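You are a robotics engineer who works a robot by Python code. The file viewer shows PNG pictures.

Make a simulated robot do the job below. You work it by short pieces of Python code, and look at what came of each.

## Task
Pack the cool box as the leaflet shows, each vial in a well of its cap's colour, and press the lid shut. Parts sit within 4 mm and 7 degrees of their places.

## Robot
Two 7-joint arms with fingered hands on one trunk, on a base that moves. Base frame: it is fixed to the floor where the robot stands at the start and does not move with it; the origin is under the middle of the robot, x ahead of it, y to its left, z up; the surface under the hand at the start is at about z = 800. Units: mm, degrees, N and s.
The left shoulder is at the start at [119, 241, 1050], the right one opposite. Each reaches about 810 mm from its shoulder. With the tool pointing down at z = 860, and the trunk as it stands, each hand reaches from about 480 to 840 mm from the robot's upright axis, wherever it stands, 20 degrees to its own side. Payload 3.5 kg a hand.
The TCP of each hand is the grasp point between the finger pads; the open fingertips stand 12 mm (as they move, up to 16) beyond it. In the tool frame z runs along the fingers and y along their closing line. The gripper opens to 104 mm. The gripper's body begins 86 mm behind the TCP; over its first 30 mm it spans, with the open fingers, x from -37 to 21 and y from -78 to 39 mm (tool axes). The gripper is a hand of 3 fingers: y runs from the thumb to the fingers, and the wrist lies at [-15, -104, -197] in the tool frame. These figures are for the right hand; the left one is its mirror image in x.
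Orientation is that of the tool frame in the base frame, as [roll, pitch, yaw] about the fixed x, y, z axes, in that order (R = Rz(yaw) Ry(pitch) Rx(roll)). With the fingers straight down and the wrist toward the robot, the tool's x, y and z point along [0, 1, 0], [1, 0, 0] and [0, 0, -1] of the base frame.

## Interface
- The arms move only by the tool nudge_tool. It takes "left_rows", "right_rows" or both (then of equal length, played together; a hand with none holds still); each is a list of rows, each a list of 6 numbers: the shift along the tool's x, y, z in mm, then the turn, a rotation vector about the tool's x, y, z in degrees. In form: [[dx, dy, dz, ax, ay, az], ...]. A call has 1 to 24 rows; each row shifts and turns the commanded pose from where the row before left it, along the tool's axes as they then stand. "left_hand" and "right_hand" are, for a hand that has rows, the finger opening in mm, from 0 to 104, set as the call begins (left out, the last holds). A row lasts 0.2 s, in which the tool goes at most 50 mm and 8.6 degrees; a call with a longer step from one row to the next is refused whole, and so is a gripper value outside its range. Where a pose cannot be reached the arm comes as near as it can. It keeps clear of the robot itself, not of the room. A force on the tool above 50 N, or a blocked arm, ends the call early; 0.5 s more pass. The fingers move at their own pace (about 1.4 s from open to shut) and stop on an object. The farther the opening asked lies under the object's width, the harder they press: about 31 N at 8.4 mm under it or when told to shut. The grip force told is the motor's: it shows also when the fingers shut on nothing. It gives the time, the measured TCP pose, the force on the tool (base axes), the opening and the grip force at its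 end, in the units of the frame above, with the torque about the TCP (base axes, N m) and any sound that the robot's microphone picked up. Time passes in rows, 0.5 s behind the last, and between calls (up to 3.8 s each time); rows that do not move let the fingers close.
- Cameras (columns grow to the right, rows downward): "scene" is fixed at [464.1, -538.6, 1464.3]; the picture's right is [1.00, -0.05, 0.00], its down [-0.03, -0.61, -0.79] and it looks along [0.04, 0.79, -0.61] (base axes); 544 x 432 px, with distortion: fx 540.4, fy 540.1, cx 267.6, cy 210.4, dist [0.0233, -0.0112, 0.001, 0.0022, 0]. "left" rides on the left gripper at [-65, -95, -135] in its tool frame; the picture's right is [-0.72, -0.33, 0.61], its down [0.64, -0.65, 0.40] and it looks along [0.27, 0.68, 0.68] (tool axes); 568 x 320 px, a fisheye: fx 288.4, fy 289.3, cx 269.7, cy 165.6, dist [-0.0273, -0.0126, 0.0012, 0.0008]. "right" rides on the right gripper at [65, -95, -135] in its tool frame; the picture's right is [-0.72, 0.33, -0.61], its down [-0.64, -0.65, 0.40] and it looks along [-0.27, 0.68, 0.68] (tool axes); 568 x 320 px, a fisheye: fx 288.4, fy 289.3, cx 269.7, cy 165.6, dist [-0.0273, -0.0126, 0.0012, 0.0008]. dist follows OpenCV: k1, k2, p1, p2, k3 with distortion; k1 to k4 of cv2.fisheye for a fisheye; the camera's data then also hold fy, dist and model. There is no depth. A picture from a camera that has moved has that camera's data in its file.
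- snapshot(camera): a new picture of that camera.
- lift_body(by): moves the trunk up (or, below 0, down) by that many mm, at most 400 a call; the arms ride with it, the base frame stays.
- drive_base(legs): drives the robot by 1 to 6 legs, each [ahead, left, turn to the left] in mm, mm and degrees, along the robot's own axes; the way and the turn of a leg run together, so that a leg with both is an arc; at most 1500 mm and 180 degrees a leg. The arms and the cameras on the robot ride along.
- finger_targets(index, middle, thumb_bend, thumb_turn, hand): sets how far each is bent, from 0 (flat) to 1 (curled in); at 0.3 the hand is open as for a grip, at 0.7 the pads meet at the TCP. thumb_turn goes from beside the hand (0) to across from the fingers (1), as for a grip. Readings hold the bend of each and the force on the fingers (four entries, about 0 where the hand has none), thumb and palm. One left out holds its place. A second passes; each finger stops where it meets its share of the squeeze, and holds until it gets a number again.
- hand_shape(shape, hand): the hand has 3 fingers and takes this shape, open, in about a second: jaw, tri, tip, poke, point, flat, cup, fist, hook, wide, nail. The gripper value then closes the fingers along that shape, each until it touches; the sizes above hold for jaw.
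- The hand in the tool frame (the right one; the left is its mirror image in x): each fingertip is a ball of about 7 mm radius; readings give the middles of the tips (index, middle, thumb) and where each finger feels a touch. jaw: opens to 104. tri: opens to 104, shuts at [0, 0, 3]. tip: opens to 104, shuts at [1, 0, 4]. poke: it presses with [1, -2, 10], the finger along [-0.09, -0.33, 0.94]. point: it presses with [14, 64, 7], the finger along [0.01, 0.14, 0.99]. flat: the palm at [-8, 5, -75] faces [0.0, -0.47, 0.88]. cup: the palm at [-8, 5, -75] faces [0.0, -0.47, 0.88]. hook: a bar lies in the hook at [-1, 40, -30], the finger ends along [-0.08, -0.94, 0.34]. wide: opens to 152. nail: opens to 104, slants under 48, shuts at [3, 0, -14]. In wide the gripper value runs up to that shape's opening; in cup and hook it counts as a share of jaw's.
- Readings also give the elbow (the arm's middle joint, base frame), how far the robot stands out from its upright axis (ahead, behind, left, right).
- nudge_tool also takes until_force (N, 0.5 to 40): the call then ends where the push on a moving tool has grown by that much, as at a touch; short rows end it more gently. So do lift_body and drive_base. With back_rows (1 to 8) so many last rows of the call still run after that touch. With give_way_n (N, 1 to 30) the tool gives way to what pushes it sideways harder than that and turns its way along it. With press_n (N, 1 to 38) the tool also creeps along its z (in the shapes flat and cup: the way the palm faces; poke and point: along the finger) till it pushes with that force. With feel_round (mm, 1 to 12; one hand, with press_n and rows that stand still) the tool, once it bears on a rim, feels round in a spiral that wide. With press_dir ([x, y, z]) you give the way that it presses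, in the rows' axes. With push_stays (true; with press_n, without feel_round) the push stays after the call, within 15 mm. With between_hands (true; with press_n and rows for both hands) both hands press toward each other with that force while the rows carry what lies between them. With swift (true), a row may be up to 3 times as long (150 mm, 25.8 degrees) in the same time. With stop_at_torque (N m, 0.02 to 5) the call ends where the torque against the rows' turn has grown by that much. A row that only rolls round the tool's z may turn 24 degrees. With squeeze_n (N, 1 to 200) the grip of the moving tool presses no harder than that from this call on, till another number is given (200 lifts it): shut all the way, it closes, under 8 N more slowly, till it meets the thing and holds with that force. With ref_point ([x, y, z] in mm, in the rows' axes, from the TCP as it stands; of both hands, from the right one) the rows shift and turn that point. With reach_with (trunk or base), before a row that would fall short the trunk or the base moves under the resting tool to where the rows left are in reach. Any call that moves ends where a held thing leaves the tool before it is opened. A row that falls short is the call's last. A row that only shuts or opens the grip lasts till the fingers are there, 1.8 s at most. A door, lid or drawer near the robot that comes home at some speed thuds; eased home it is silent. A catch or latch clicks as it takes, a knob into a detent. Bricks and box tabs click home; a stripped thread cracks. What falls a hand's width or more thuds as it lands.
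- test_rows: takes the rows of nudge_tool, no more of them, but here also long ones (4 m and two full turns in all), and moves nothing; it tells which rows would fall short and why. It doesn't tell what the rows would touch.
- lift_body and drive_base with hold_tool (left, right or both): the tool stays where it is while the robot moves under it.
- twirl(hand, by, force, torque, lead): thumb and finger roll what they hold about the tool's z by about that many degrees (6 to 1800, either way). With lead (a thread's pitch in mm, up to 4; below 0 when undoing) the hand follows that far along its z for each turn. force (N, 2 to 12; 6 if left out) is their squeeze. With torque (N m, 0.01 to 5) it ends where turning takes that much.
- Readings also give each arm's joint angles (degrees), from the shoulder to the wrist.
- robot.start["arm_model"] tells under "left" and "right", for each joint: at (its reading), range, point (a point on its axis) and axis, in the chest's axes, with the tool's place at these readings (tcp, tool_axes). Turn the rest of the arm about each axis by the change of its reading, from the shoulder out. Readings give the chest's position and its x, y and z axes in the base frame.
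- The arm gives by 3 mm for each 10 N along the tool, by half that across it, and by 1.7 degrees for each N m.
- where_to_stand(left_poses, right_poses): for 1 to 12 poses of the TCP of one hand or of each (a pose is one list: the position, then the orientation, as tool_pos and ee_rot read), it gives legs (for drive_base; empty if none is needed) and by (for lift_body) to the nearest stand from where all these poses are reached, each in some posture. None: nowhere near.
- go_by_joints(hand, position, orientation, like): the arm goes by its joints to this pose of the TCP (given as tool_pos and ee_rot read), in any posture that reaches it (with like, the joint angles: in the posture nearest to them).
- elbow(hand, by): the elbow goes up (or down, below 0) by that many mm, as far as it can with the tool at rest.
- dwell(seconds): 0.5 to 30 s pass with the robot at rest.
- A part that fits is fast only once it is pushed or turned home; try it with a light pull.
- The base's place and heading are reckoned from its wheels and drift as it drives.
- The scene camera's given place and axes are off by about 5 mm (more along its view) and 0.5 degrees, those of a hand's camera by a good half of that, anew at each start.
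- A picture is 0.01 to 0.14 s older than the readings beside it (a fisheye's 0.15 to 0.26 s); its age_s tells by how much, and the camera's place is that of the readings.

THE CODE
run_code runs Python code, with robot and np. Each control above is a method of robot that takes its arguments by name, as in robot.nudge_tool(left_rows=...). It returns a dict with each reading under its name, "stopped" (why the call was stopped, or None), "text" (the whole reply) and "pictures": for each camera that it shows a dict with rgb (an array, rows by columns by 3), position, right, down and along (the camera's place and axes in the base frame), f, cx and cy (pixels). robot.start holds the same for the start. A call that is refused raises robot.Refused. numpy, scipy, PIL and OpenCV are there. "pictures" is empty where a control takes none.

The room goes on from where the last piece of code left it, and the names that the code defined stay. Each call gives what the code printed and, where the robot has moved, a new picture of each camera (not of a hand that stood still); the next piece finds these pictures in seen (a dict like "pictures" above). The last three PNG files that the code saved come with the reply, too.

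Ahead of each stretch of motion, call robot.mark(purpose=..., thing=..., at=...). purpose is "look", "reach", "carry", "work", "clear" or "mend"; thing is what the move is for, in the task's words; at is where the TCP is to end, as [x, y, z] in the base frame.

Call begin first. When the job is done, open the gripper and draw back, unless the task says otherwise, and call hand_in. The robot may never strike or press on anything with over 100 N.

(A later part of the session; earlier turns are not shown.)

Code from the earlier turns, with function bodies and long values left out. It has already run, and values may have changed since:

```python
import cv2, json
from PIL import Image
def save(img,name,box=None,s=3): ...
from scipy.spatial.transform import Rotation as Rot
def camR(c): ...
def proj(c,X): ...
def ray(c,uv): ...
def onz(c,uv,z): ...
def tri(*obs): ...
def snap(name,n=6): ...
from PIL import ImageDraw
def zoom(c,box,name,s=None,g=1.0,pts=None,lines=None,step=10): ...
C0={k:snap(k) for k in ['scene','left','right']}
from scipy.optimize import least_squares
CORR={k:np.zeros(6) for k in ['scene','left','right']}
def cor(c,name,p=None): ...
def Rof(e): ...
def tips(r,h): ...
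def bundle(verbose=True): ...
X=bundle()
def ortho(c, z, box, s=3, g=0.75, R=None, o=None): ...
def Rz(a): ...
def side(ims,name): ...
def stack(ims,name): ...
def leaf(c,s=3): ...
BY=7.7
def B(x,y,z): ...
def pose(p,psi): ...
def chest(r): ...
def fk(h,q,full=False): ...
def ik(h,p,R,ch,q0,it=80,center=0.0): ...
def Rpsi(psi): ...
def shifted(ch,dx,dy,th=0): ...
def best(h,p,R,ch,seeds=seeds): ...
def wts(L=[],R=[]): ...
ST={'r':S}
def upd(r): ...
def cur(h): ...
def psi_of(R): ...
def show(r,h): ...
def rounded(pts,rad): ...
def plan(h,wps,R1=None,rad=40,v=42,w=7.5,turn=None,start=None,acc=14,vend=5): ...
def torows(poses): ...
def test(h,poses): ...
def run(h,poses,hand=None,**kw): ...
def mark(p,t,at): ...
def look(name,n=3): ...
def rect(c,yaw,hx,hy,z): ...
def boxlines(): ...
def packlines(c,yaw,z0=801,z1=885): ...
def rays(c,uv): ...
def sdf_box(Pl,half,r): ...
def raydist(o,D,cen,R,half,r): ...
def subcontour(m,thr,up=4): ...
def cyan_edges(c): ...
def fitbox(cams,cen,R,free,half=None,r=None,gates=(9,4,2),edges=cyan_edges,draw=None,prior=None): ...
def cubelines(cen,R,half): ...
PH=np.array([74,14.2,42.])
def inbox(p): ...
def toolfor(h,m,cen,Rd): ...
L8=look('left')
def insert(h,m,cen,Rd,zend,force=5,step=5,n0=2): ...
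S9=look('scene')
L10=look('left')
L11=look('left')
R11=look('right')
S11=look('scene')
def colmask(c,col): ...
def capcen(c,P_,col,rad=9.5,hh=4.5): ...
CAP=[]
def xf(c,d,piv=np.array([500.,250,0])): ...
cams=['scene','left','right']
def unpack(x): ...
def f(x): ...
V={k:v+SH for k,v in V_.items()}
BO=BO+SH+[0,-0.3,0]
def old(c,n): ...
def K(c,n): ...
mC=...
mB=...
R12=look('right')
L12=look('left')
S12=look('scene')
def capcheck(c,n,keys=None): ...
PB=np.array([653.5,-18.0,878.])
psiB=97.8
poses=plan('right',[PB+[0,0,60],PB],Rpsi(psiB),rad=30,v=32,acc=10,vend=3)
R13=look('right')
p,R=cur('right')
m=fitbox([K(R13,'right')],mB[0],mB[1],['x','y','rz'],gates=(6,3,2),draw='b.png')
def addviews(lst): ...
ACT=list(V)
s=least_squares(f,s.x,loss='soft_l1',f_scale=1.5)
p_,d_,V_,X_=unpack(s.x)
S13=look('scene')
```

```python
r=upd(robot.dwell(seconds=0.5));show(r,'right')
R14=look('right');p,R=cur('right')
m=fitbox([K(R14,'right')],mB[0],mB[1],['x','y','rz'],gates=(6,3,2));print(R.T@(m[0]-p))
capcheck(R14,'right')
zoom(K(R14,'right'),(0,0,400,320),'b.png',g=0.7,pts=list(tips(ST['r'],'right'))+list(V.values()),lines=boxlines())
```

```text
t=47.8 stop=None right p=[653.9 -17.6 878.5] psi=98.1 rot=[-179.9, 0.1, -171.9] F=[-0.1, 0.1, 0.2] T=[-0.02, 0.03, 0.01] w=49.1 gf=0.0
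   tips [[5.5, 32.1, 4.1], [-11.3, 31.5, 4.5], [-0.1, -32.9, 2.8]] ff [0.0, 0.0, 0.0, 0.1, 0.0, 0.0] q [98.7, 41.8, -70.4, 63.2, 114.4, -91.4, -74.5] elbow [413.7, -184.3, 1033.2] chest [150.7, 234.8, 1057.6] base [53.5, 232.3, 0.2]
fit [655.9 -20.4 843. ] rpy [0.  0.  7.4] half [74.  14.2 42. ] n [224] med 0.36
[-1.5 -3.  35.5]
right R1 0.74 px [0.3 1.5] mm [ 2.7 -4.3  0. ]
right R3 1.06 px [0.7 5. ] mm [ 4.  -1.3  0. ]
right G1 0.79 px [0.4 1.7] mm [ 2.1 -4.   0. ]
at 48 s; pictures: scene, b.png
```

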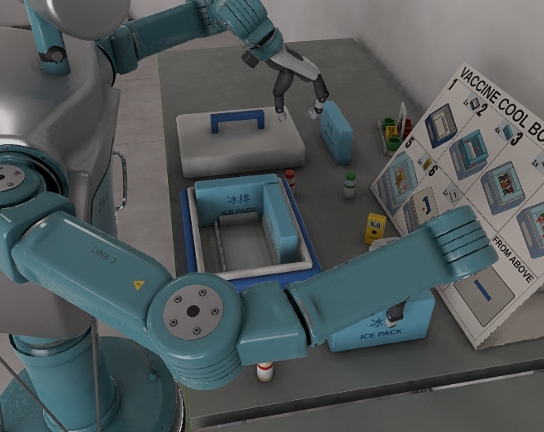

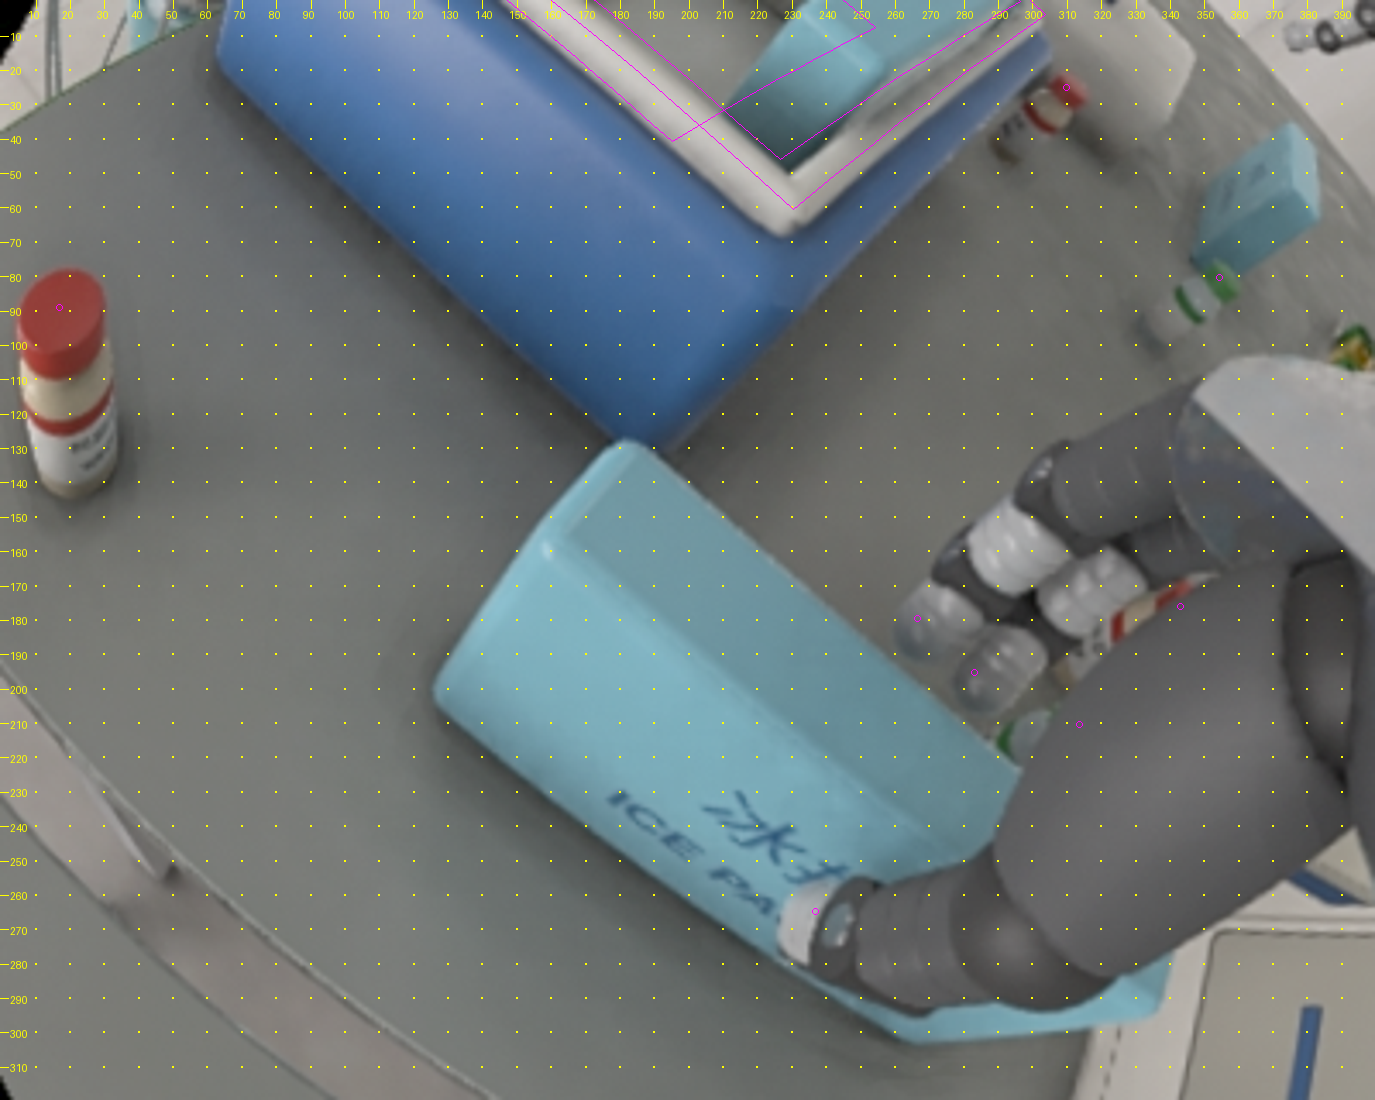

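```python
CAP[:]=[o for o in CAP if o[6] not in (13,)]
addviews([('right',R14)])
for k in('R1','G1'):
    b=capcen(K(R14,'right'),V[k],k[0]);CAP.append((k,'right',R14,1,b[0],b[1],15))
s=least_squares(f,s.x,loss='soft_l1',f_scale=1.5)
p_,d_,V_,X_=unpack(s.x)
for c in cams: print(c,np.round(CORR[c],2).tolist(),np.round(p_[c],2).tolist())
print('drift',np.round(d_,2).tolist())
for k,n,cam,st,uv,ar,i in CAP:
    cc=cor(cam,n,p_[n]);cc=xf(cc,d_) if st else cc
    if i>=10: print(i,n[0],k,proj(cc,V_[k])[0]-uv,end='; ')
PIV=np.array([500.,250,0])
def toread(P_): return Rz(-d_[2])@(np.array(P_)-PIV-[d_[0],d_[1],0])+PIV
def old(c,n):
    c=cor(c,n);c['position']=toread(c['position'])
    for k in('right','down','along'): c[k]=Rz(-d_[2])@c[k]
    return c
for c in cams: CORR[c]=p_[c].copy()
V={k:toread(v) for k,v in V_.items()}
BO=toread(np.array([462.7,165.1,0])+0.5*(X_['in_fl']-X['in_fl']+X_['in_fr']-X['in_fr'])*[1,1,0]);BY=7.7-d_[2]
print();print(BO,BY,V)
mB=fitbox([K(S11,'scene'),old(C0['right'],'right'),old(L8,'left'),old(L10,'left')],mB[0],mB[1],['x','y','rz'],gates=(6,3,2))
m=fitbox([K(R14,'right')],mB[0],mB[1],['x','y','rz'],gates=(6,3,2));print(R.T@(m[0]-p),R.T@(mB[0]-p))
side([ortho(K(c,n),888,(-105,105,-140,140),2.5,R=Rz(BY),o=BO) for c,n in[(R12,'right'),(S11,'scene')]],'a.png')
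```

```text
scene [0.03, -0.13, -0.0, -1.67, 3.63, 5.26] [0.04, -0.11, 0.06, -1.0, 3.86, 6.12]
left [0.41, 0.03, 0.14, -1.59, 3.46, 2.0] [0.48, -0.0, 0.17, -1.95, 3.56, 2.88]
right [0.08, -0.19, 0.08, 0.62, 0.51, 0.63] [0.09, -0.16, 0.17, 0.49, -0.24, 0.7]
drift [1.53, 1.65, -0.24]
10 l R1 [ 0.8 -0.2]; 10 l G1 [ 0.5 -0.6]; 11 r R1 [-0.1 -0.6]; 11 r R2 [ 0.1 -0.3]; 11 r G1 [ 0.2 -0.2]; 11 r G2 [ 0.2 -0.7]; 12 r R1 [-0.6  0.3]; 12 r R2 [-0.2  0.6]; 12 r R3 [-1.1  0.7]; 14 l R1 [-0.7  0.3]; 14 l G1 [-0.5  0.4]; 15 r R3 [ 0.3 -0.5]; 15 r R1 [ 0.1 -0.8]; 15 r G1 [-0.  -0.8]; 
[461.8 163.5   0. ] 7.9361202397612 {'R1': array([554.7, 356.6, 850. ]), 'R2': array([720. , 124.8, 850. ]), 'R3': array([485.1, -75.7, 850. ]), 'G1': array([675.2, 343.7, 850. ]), 'G2': array([704.7,  53.7, 850. ])}
fit [654. -18. 843.] rpy [0.  0.  8.4] half [74.  14.2 42. ] n [122, 74, 148, 151] med 0.47
fit [655.3 -20.  843. ] rpy [0.  0.  7.4] half [74.  14.2 42. ] n [224] med 0.39
[-1.  -2.5 35.5] [ 0.  -0.3 35.5]
at 48 s; pictures: a.png
```

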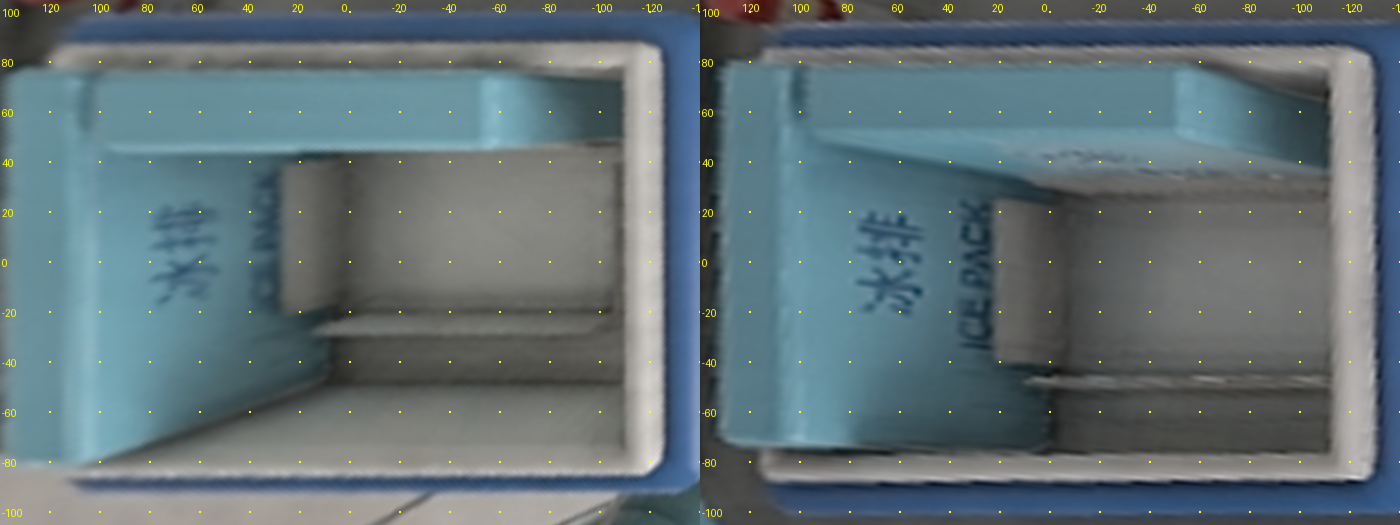

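```python
r=run('right',[[-0.6,-1.0,0.5,0,0,0],[0]*6,[0]*6,[0]*6,[0]*6],hand=22,squeeze_n=200)
print(r.get('right_touch'))
ff=r['right_finger forces']
assert min(ff[0],ff[1])>1.0 and r['right_grip_width']>22
p,R=cur('right')
R15=look('right')
m=fitbox([K(R15,'right')],m[0],m[1],['x','y','rz','rx'],gates=(6,3,2));inh=(R.T@(m[0]-p),R.T@m[1]);print(inh[0])
tgt=B(0,-93.5,980)-Rpsi(BY+90)@np.array([inh[0][0],inh[0][1],0])
mark('carry','ice pack',[tgt[0],tgt[1],901])
poses=plan('right',[p+[0,0,108],B(30,-105,988),[tgt[0],tgt[1],988],tgt],Rpsi(BY+90),rad=[0,60,30,10],v=34,acc=9,turn=(1,2),vend=3)
print(np.array([inbox(q[0]) for q in poses]))
test('right',poses)
```

```text
t=49.3 stop=None right p=[654.5 -17.1 879.2] psi=98.1 rot=[-179.9, 0.1, -171.9] F=[-0.1, -1.0, 1.1] T=[0.01, 0.04, 0.02] w=24.0 gf=17.2
   tips [[6.3, 18.9, 3.6], [-11.7, 19.4, 4.2], [-0.6, -20.0, 2.2]] ff [13.6, 7.9, 0.0, 0.0, 21.8, 0.0] q [98.7, 41.5, -70.4, 62.7, 114.3, -91.6, -74.7] elbow [414.2, -185.1, 1031.0] chest [150.7, 234.8, 1057.6] base [53.5, 232.3, 0.2]
   >> right joints allow a turn about the tool's z of: [250.0, -40.0]
[[5.9, 14.5, 3.4], [-11.1, 14.8, 3.9], [0.1, -15.5, 1.3]]
fit [654.5 -17.7 843. ] rpy [-0.9  0.   7.7] half [74.  14.2 42. ] n [228] med 0.18
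[ 0.2 -0.6 36.2]
[[ 165.9 -205.5  879.2]
 [ 165.9 -205.5  889.1]
 [ 165.9 -205.5  907.2]
 [ 165.8 -205.3  933.7]
 [ 158.8 -200.2  964.4]
 [ 138.4 -185.1  983.8]
 [ 112.5 -166.   987.5]
 [  86.3 -146.6  987.7]
 [  62.  -128.7  987.8]
 [  41.6 -113.9  987.9]
 [  24.3 -103.4  988. ]
 [  10.4  -97.1  988. ]
 [   1.6  -93.5  985. ]
 [   0.2  -92.9  980. ]]
13 rows: every row is in reach
right fingertips at the last pose, as now bent (base frame): [[467.0, 88.0, 977.0], [484.0, 91.0, 976.0], [478.0, 51.0, 978.0]]
at 49 s; pictures: scene, right
```

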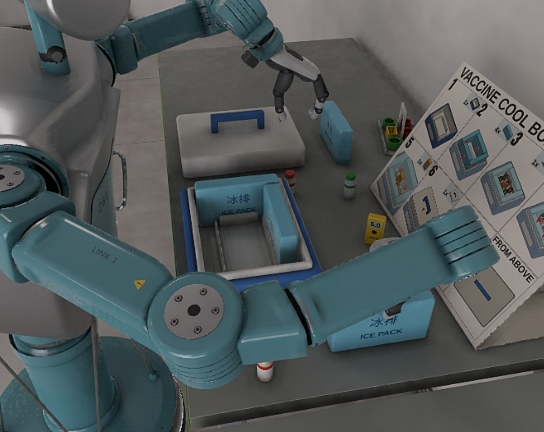

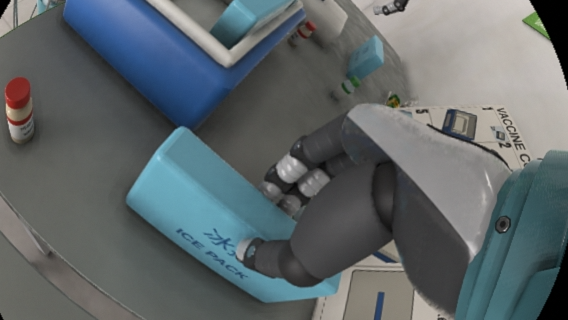

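```python
r=run('right',torows(poses)+[[0]*6]*3)
R16=look('right');p,R=cur('right')
m=fitbox([K(R16,'right')],p+R@inh[0],R@inh[1],['x','y','z','rz','rx','ry'],gates=(6,3,2),draw='a.png')
print(inbox(m[0]),'tilt in box',Rot.from_matrix(Rz(BY).T@m[1]).as_euler('xyz',degrees=True),R.T@(m[0]-p))
ortho(K(R16,'right'),888,(-105,105,-140,140),4,R=Rz(BY),o=BO).save('b.png')
print(inbox(K(R16,'right')['position']))
capcheck(R16,'right')
```

```text
t=53.0 stop=None right p=[476.2  70.1 980. ] psi=97.5 rot=[179.7, -0.3, -172.5] F=[0.6, -0.2, -3.9] T=[0.01, -0.02, -0.04] w=23.7 gf=8.0
   tips [[6.0, 19.1, 4.0], [-11.7, 19.4, 4.2], [0.4, -21.9, 3.5]] ff [5.2, 4.2, 0.0, 0.1, 9.2, 0.1] q [106.3, 56.9, -65.1, 115.9, 122.9, -81.3, -33.2] elbow [358.0, -241.2, 1065.0] chest [151.0, 234.8, 1057.2] base [53.5, 232.3, 0.2]
   >> right joints allow a turn about the tool's z of: [220.0, -150.0]
fit [478.4  70.5 943. ] rpy [-0.6 -0.5  7.1] half [74.  14.2 42. ] n [224] med 0.14
[  3.6 -94.4 943. ] tilt in box [-0.6 -0.5 -0.8] [-2.4 -0.1 37. ]
[ -62.  -187.3 1113.7]
at 53 s; pictures: scene, right, t.png, a.png, b.png
```

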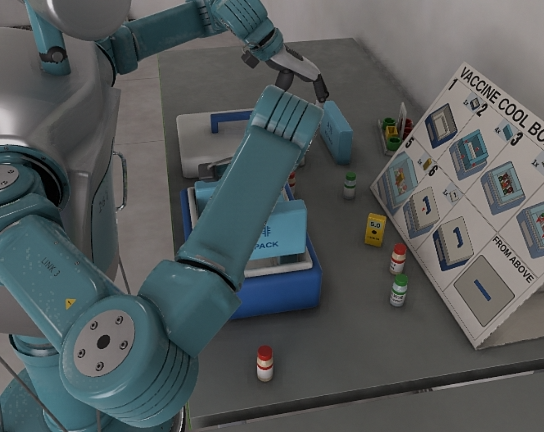

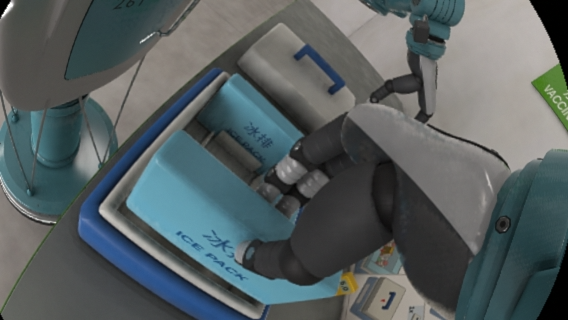

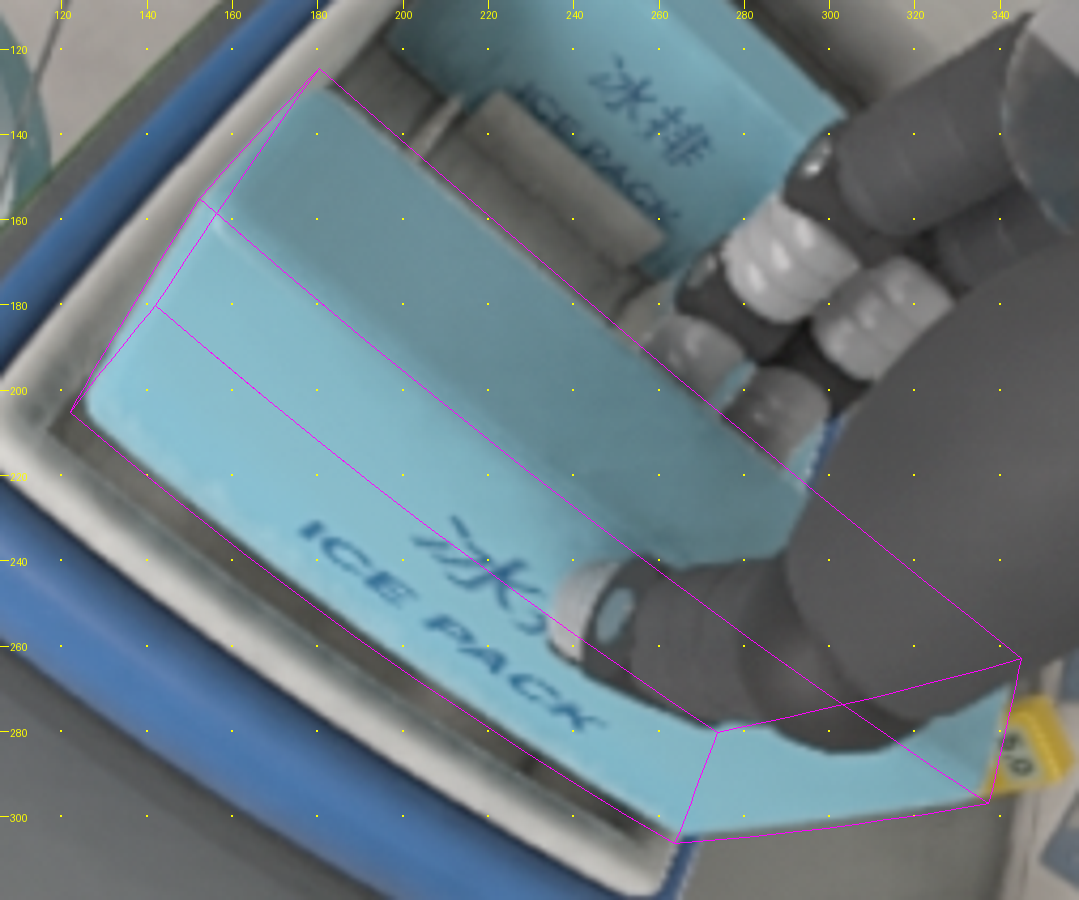

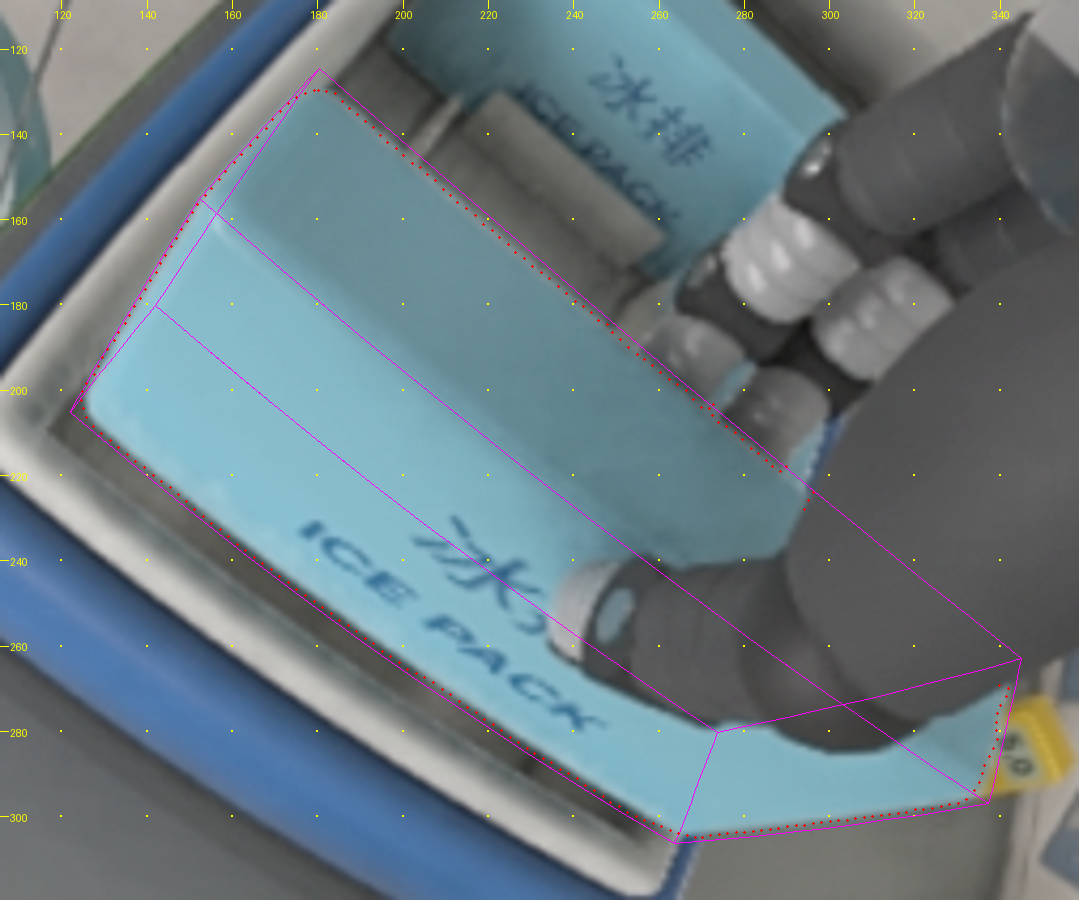

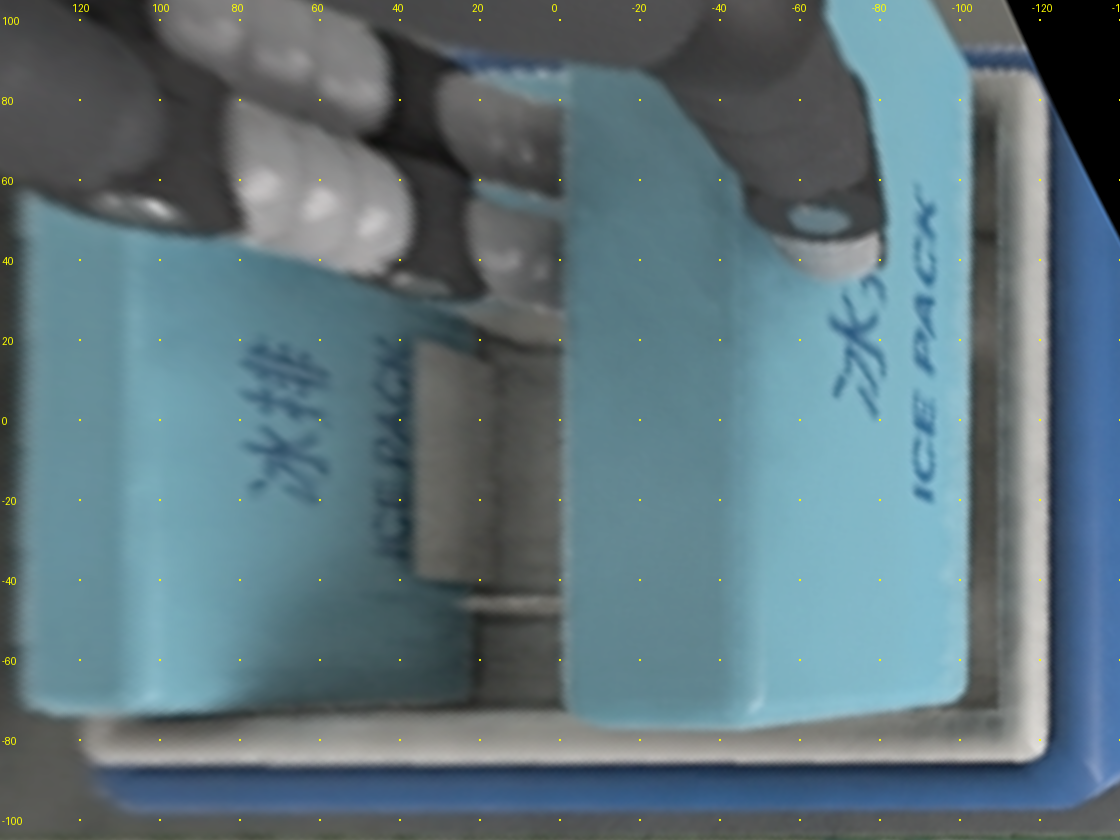

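```python
r=insert('right',m,B(0.7,-94.4,940),Rz(BY),864.5)
R17=look('right');S17=look('scene')
mm=cubelines(B(0,-93.5,866.5),Rz(BY),PH)
zoom(K(S17,'scene'),(170,150,350,330),'b.png',g=0.7,lines=boxlines()+mm)
```

```text
t=57.1 stop=None right p=[474.4  70.5 902.3] psi=98.3 rot=[179.1, -0.5, -171.7] F=[-0.3, -1.1, -0.1] T=[-0.02, -0.04, -0.03] w=23.1 gf=2.7
   tips [[6.0, 19.1, 4.0], [-11.2, 18.7, 4.9], [-0.2, -22.6, 4.2]] ff [1.8, 2.4, 0.0, 0.1, 3.9, 0.0] q [97.1, 60.2, -69.8, 120.3, 116.4, -73.3, -39.2] elbow [344.8, -252.3, 1037.6] chest [151.0, 234.8, 1057.0] base [53.5, 232.3, 0.2]
   >> right joints allow a turn about the tool's z of: [60.0, -160.0]
at 57 s; pictures: scene, right, b.png
```

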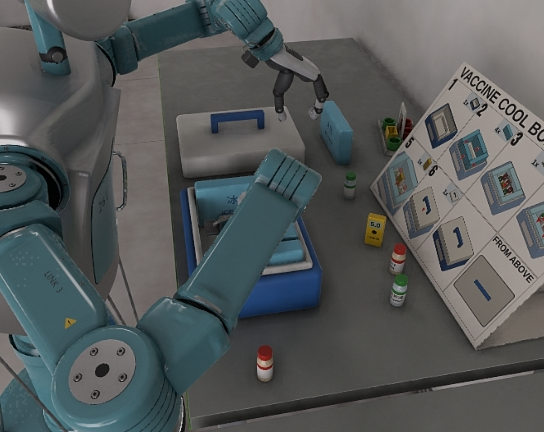

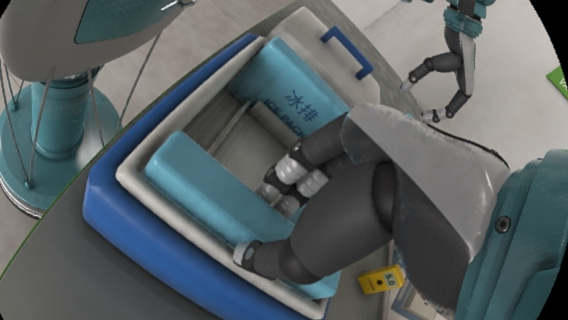

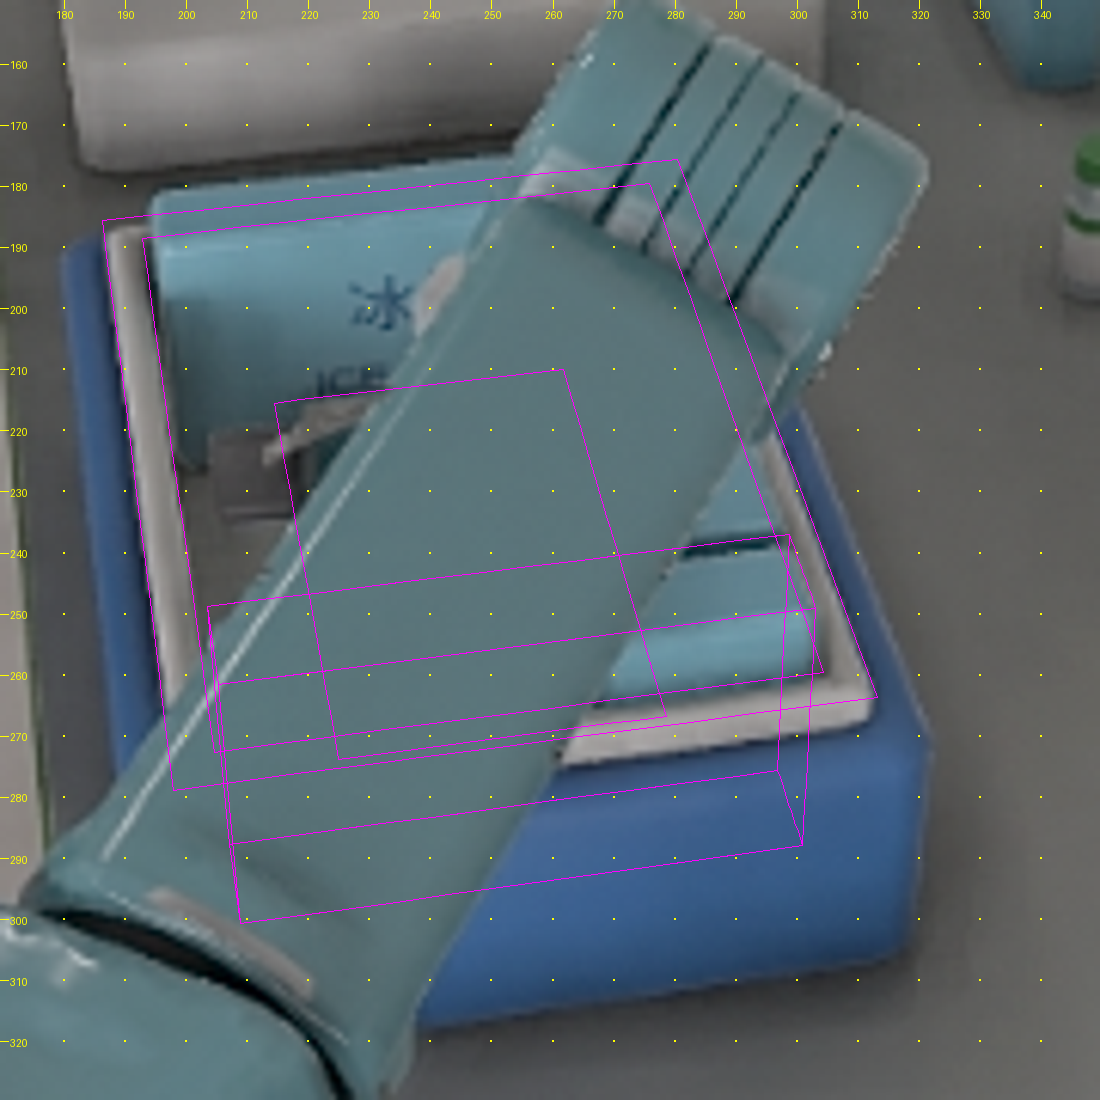

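```python
cs=K(S11,'scene');cr=K(R11,'right')
RK={}
for k,a_,b_ in [('Gnear',(394,139.3),(116.2,56.7)),('Gfar',(388.3,120.5),(94.2,30.8)),('Y',(391.2,129.3),(104.6,43.2)),('Rfar',(406,121),(107,25.5)),('hfar',(402.2,101.7),(113.5,13.3)),('hnear',(405.0,111),(126,26.7)),('corner',(384.8,154.5),(113.5,77)),('cfl',(377.8,119),(80,32))]:
    RK[k],e=tri((cs,a_),(cr,b_));print(k,RK[k],e)
for k,uv,z in [('Rnear',(129.3,50.3),831),('Rmid',(118,38),831),('c far near',(141.5,61.5),801)]: print(k,onz(cr,uv,z))
zoom(K(L11,'left'),(200,90,320,250),'a.png',g=0.7)
```

```text
Gnear [807.8 521.2 824.7] [array([-0.1,  0.1]), array([ 0.1, -0.2])]
Gfar [816.2 611.6 824.7] [array([ 0.3, -0.3]), array([-0.2,  0.4])]
Y [812.1 566.7 825.1] [array([-0.,  0.]), array([ 0. , -0.1])]
Rfar [859.1 612.1 820.8] [array([-0.1,  0.1]), array([ 0.1, -0.2])]
hfar [833.7 587.5 885.2] [array([-0.1,  0.1]), array([ 0.1, -0.1])]
hnear [827.5 538.5 886.8] [array([-0.1,  0.2]), array([ 0.1, -0.2])]
corner [784.1 495.4 800.7] [array([-0.2,  0.2]), array([ 0.2, -0.3])]
cfl [796.7 637.7 814.2] [array([-0.1,  0.1]), array([ 0.1, -0.1])]
Rnear [839.2 514.  831. ]
Rmid [843.4 557.4 831. ]
c far near [867.7 487.3 801. ]
at 57 s; pictures: a.png
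```

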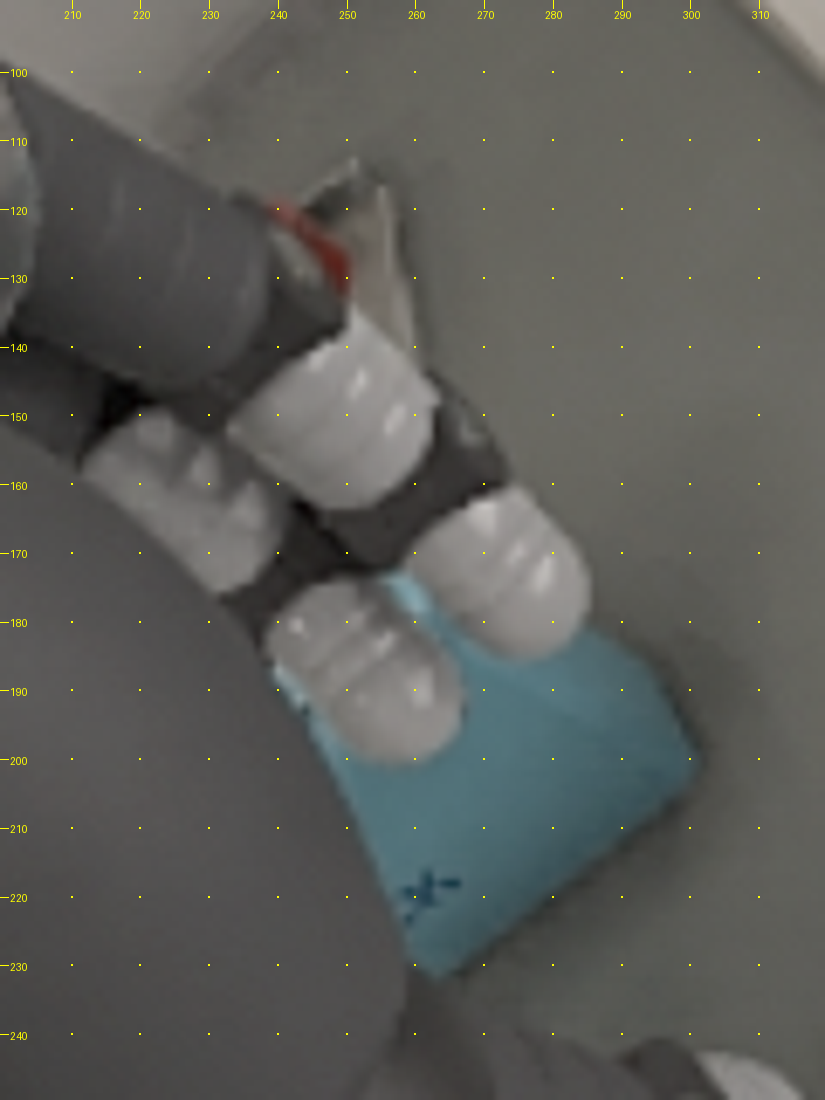

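```python
def sideview(c,p,R,x,box=(-75,75,-100,25),s=7,g=0.6):
    y0,y1,z0,z1=box
    ys=np.arange(y0,y1,1/s);zs=np.arange(z0,z1,1/s);YY,ZZ=np.meshgrid(ys,zs)
    Pw=np.stack([np.full(YY.size,x),YY.ravel(),ZZ.ravel()],1)@R.T+p
    uv=proj(c,Pw).reshape(YY.shape+(2,)).astype(np.float32)
    im=Image.fromarray(cv2.remap((255*(c['rgb']/255.)**g).astype(np.uint8),uv[...,0],uv[...,1],cv2.INTER_CUBIC));d=ImageDraw.Draw(im)
    for y in range(-70,75,10):
        d.text(((y-y0)*s-6,2),str(y),fill=(255,255,0))
        for z in range(z0,z1,10): d.rectangle([(y-y0)*s-1,(z-z0)*s-1,(y-y0)*s+1,(z-z0)*s+1],fill=(255,255,0))
    for z in range(z0,z1,10): d.text((2,(z-z0)*s-5),str(z),fill=(255,255,0))
    return im
sideview(cor(S9,'scene'),np.array([520.6,173.4,902.2]),Rof([-179.5,0.8,97.2]),-2).save('a.png')
p,R=cur('left');sideview(K(R17,'right'),p,R,-2).save('b.png')
sideview(K(S17,'scene'),p,R,-2).save('c.png')
print(ST['r']['left_fingertips'])
```

```text
[[-5.7, 31.0, 3.4], [11.9, 29.2, 4.2], [0.6, -31.0, 2.9]]
at 57 s; pictures: a.png, b.png, c.png
```

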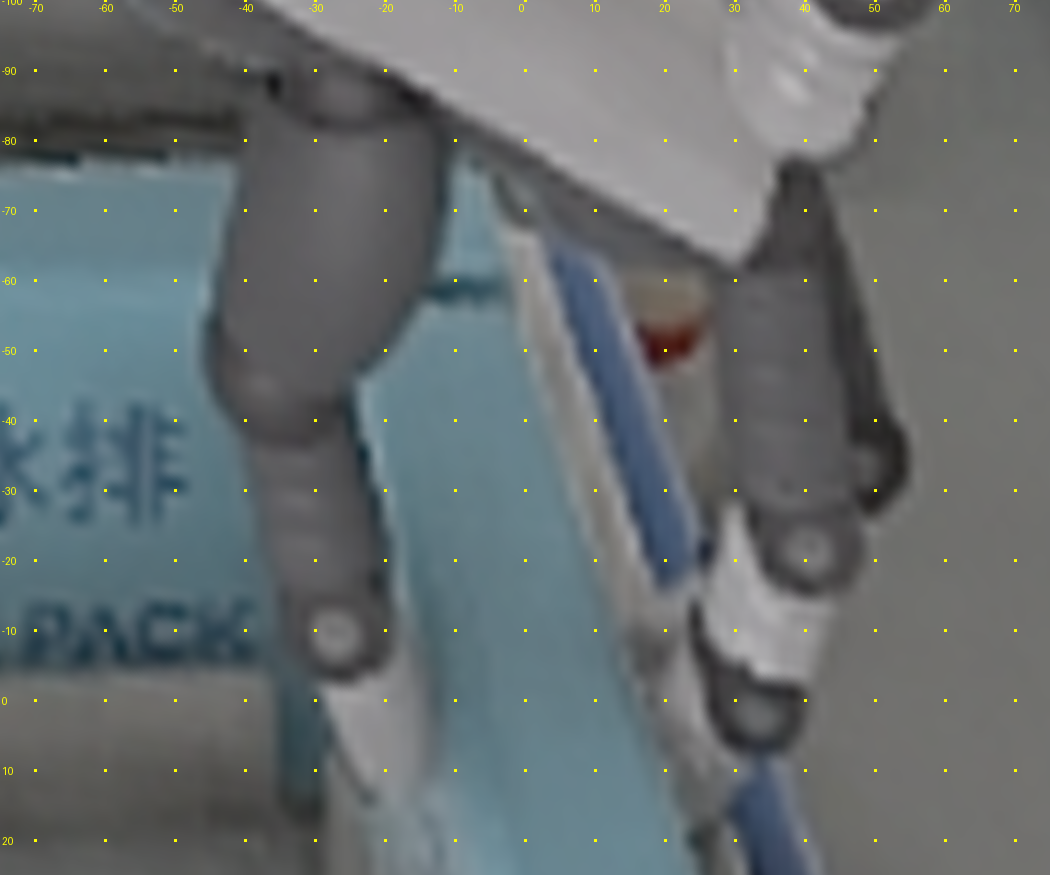

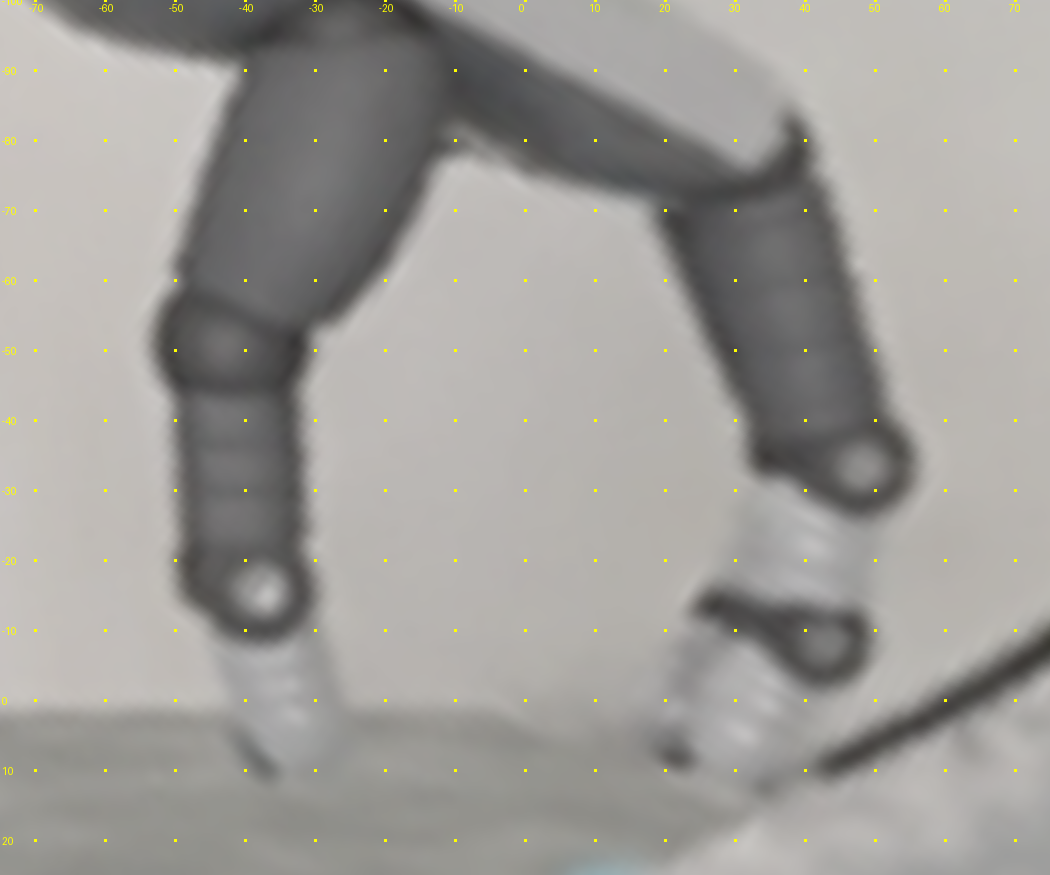

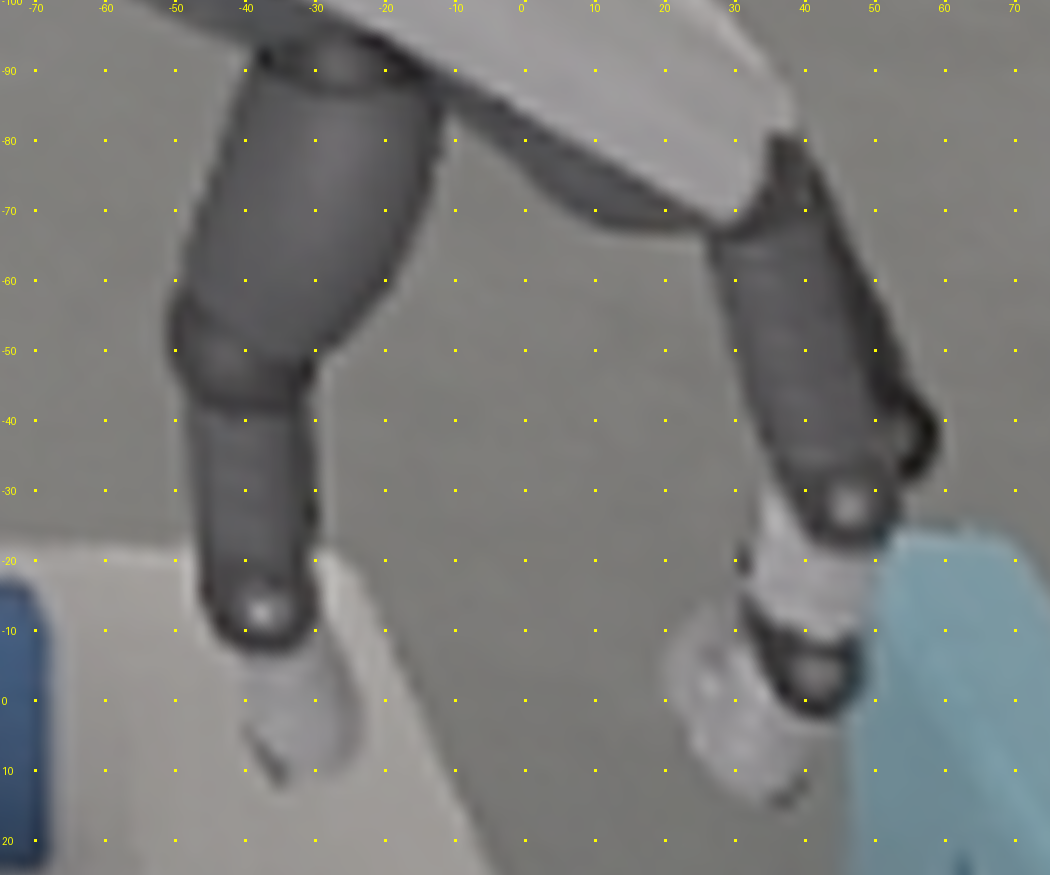

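```python
mC=fitbox([K(S11,'scene'),old(C0['right'],'right'),K(L12,'left'),old(C0['left'],'left')],mC[0],mC[1],['x','y','rz'],gates=(6,3,2))
def run2(pl,pr,**kw):
    a=torows(pl) if not isinstance(pl[0],list) else pl;b=torows(pr) if not isinstance(pr[0],list) else pr
    n=max(len(a),len(b));a=a+[[0]*6]*(n-len(a));b=b+[[0]*6]*(n-len(b));assert n<=24,n
    r=upd(robot.nudge_tool(left_rows=a,right_rows=b,**kw));show(r,'left');show(r,'right');return r
p,R=cur('right')
mark('clear','ice pack',p+[0,0,45])
r=run('right',[[0]*6],hand=46)
p,R=cur('right')
W_=np.r_[V['G2'][:2],915]
pr=plan('right',[p+[0,0,45],[600,58,945],W_],Rpsi(BY+90+12),rad=[0,22,60],v=36,acc=10,turn=(1,3))
PC=np.r_[mC[0][:2],877];psiC=np.degrees(np.arctan2(mC[1][1,0],mC[1][0,0]))-90
pl=plan('left',[PC+[0,0,60],PC],Rpsi(psiC),rad=28,v=30,acc=9,vend=3)
print(len(pr),len(pl))
mark('reach','ice pack',PC)
r=run2(torows(pl)+[[0]*6]*3,pr,left_hand=50,right_hand=42)
L18=look('left');p,R=cur('left')
m=fitbox([K(L18,'left')],mC[0],mC[1],['x','y','rz'],gates=(6,3,2),draw='a.png');print(R.T@(m[0]-p))
```

```text
fit [672.8 534.2 843. ] rpy [ 0.   0.  98.4] half [74.  14.2 42. ] n [69, 38, 38, 36] med 0.19
t=58.4 stop=None right p=[476.1  70.7 901.2] psi=98.3 rot=[179.1, -0.5, -171.7] F=[0.1, -0.7, 0.0] T=[-0.01, 0.0, 0.03] w=44.2 gf=0.0
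   tips [[5.5, 30.5, 3.6], [-10.6, 29.6, 4.0], [-0.9, -30.6, 3.3]] ff [0.0, 0.0, 0.0, 0.1, 0.0, 0.0] q [97.0, 60.2, -69.9, 120.3, 116.3, -73.2, -39.2] elbow [348.3, -253.5, 1034.4] chest [151.0, 234.8, 1056.9] base [53.5, 232.3, 0.2]
   >> right joints allow a turn about the tool's z of: [60.0, -160.0]
12 12
t=61.1 stop=None left p=[672.3 535.7 877.6] psi=8.3 rot=[-180.0, -0.1, 98.3] F=[-0.2, -0.2, 0.2] T=[0.01, -0.02, -0.01] w=49.2 gf=0.1
   tips [[-5.7, 31.4, 3.8], [10.9, 31.3, 3.2], [-0.1, -33.1, 2.6]] ff [0.1, 0.1, 0.0, 0.1, 0.0, 0.0] q [98.0, 57.1, -75.4, 104.2, 57.5, -77.0, 55.6] elbow [353.0, 714.2, 1031.6] chest [150.7, 234.4, 1057.2] base [53.5, 232.3, 0.2]
   >> right hand out of reach, approached as far as the arm can: row 11 (row 11: the arm is stretched; short by 3.0 mm and 0.0 degrees)
   >> left joints allow a turn about the tool's z of: [120.0, -130.0]
   >> right joints allow a turn about the tool's z of: [0.0, 0.0]
t=61.1 stop=None right p=[700.8  54.4 915.3] psi=109.8 rot=[179.9, -0.1, -160.2] F=[0.0, 0.2, -0.2] T=[-0.03, 0.01, -0.01] w=42.1 gf=0.0
   tips [[5.7, 27.9, 4.3], [-11.4, 27.8, 3.4], [0.5, -28.9, 3.4]] ff [0.0, 0.1, 0.0, 0.0, 0.0, 0.0] q [110.6, 8.0, -72.8, 10.1, 110.0, -107.0, -99.7] elbow [474.8, -21.9, 1085.7] chest [150.7, 234.4, 1057.2] base [53.5, 232.3, 0.2]
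   >> right hand out of reach, approached as far as the arm can: row 11 (row 11: the arm is stretched; short by 3.0 mm and 0.0 degrees)
   >> left joints allow a turn about the tool's z of: [120.0, -130.0]
   >> right joints allow a turn about the tool's z of: [0.0, 0.0]
fit [672.4 531.8 843. ] rpy [ 0.   0.  97.8] half [74.  14.2 42. ] n [229] med 0.2
[-3.9 -0.4 34.6]
at 61 s; pictures: scene, right, left, t.png, a.png
```

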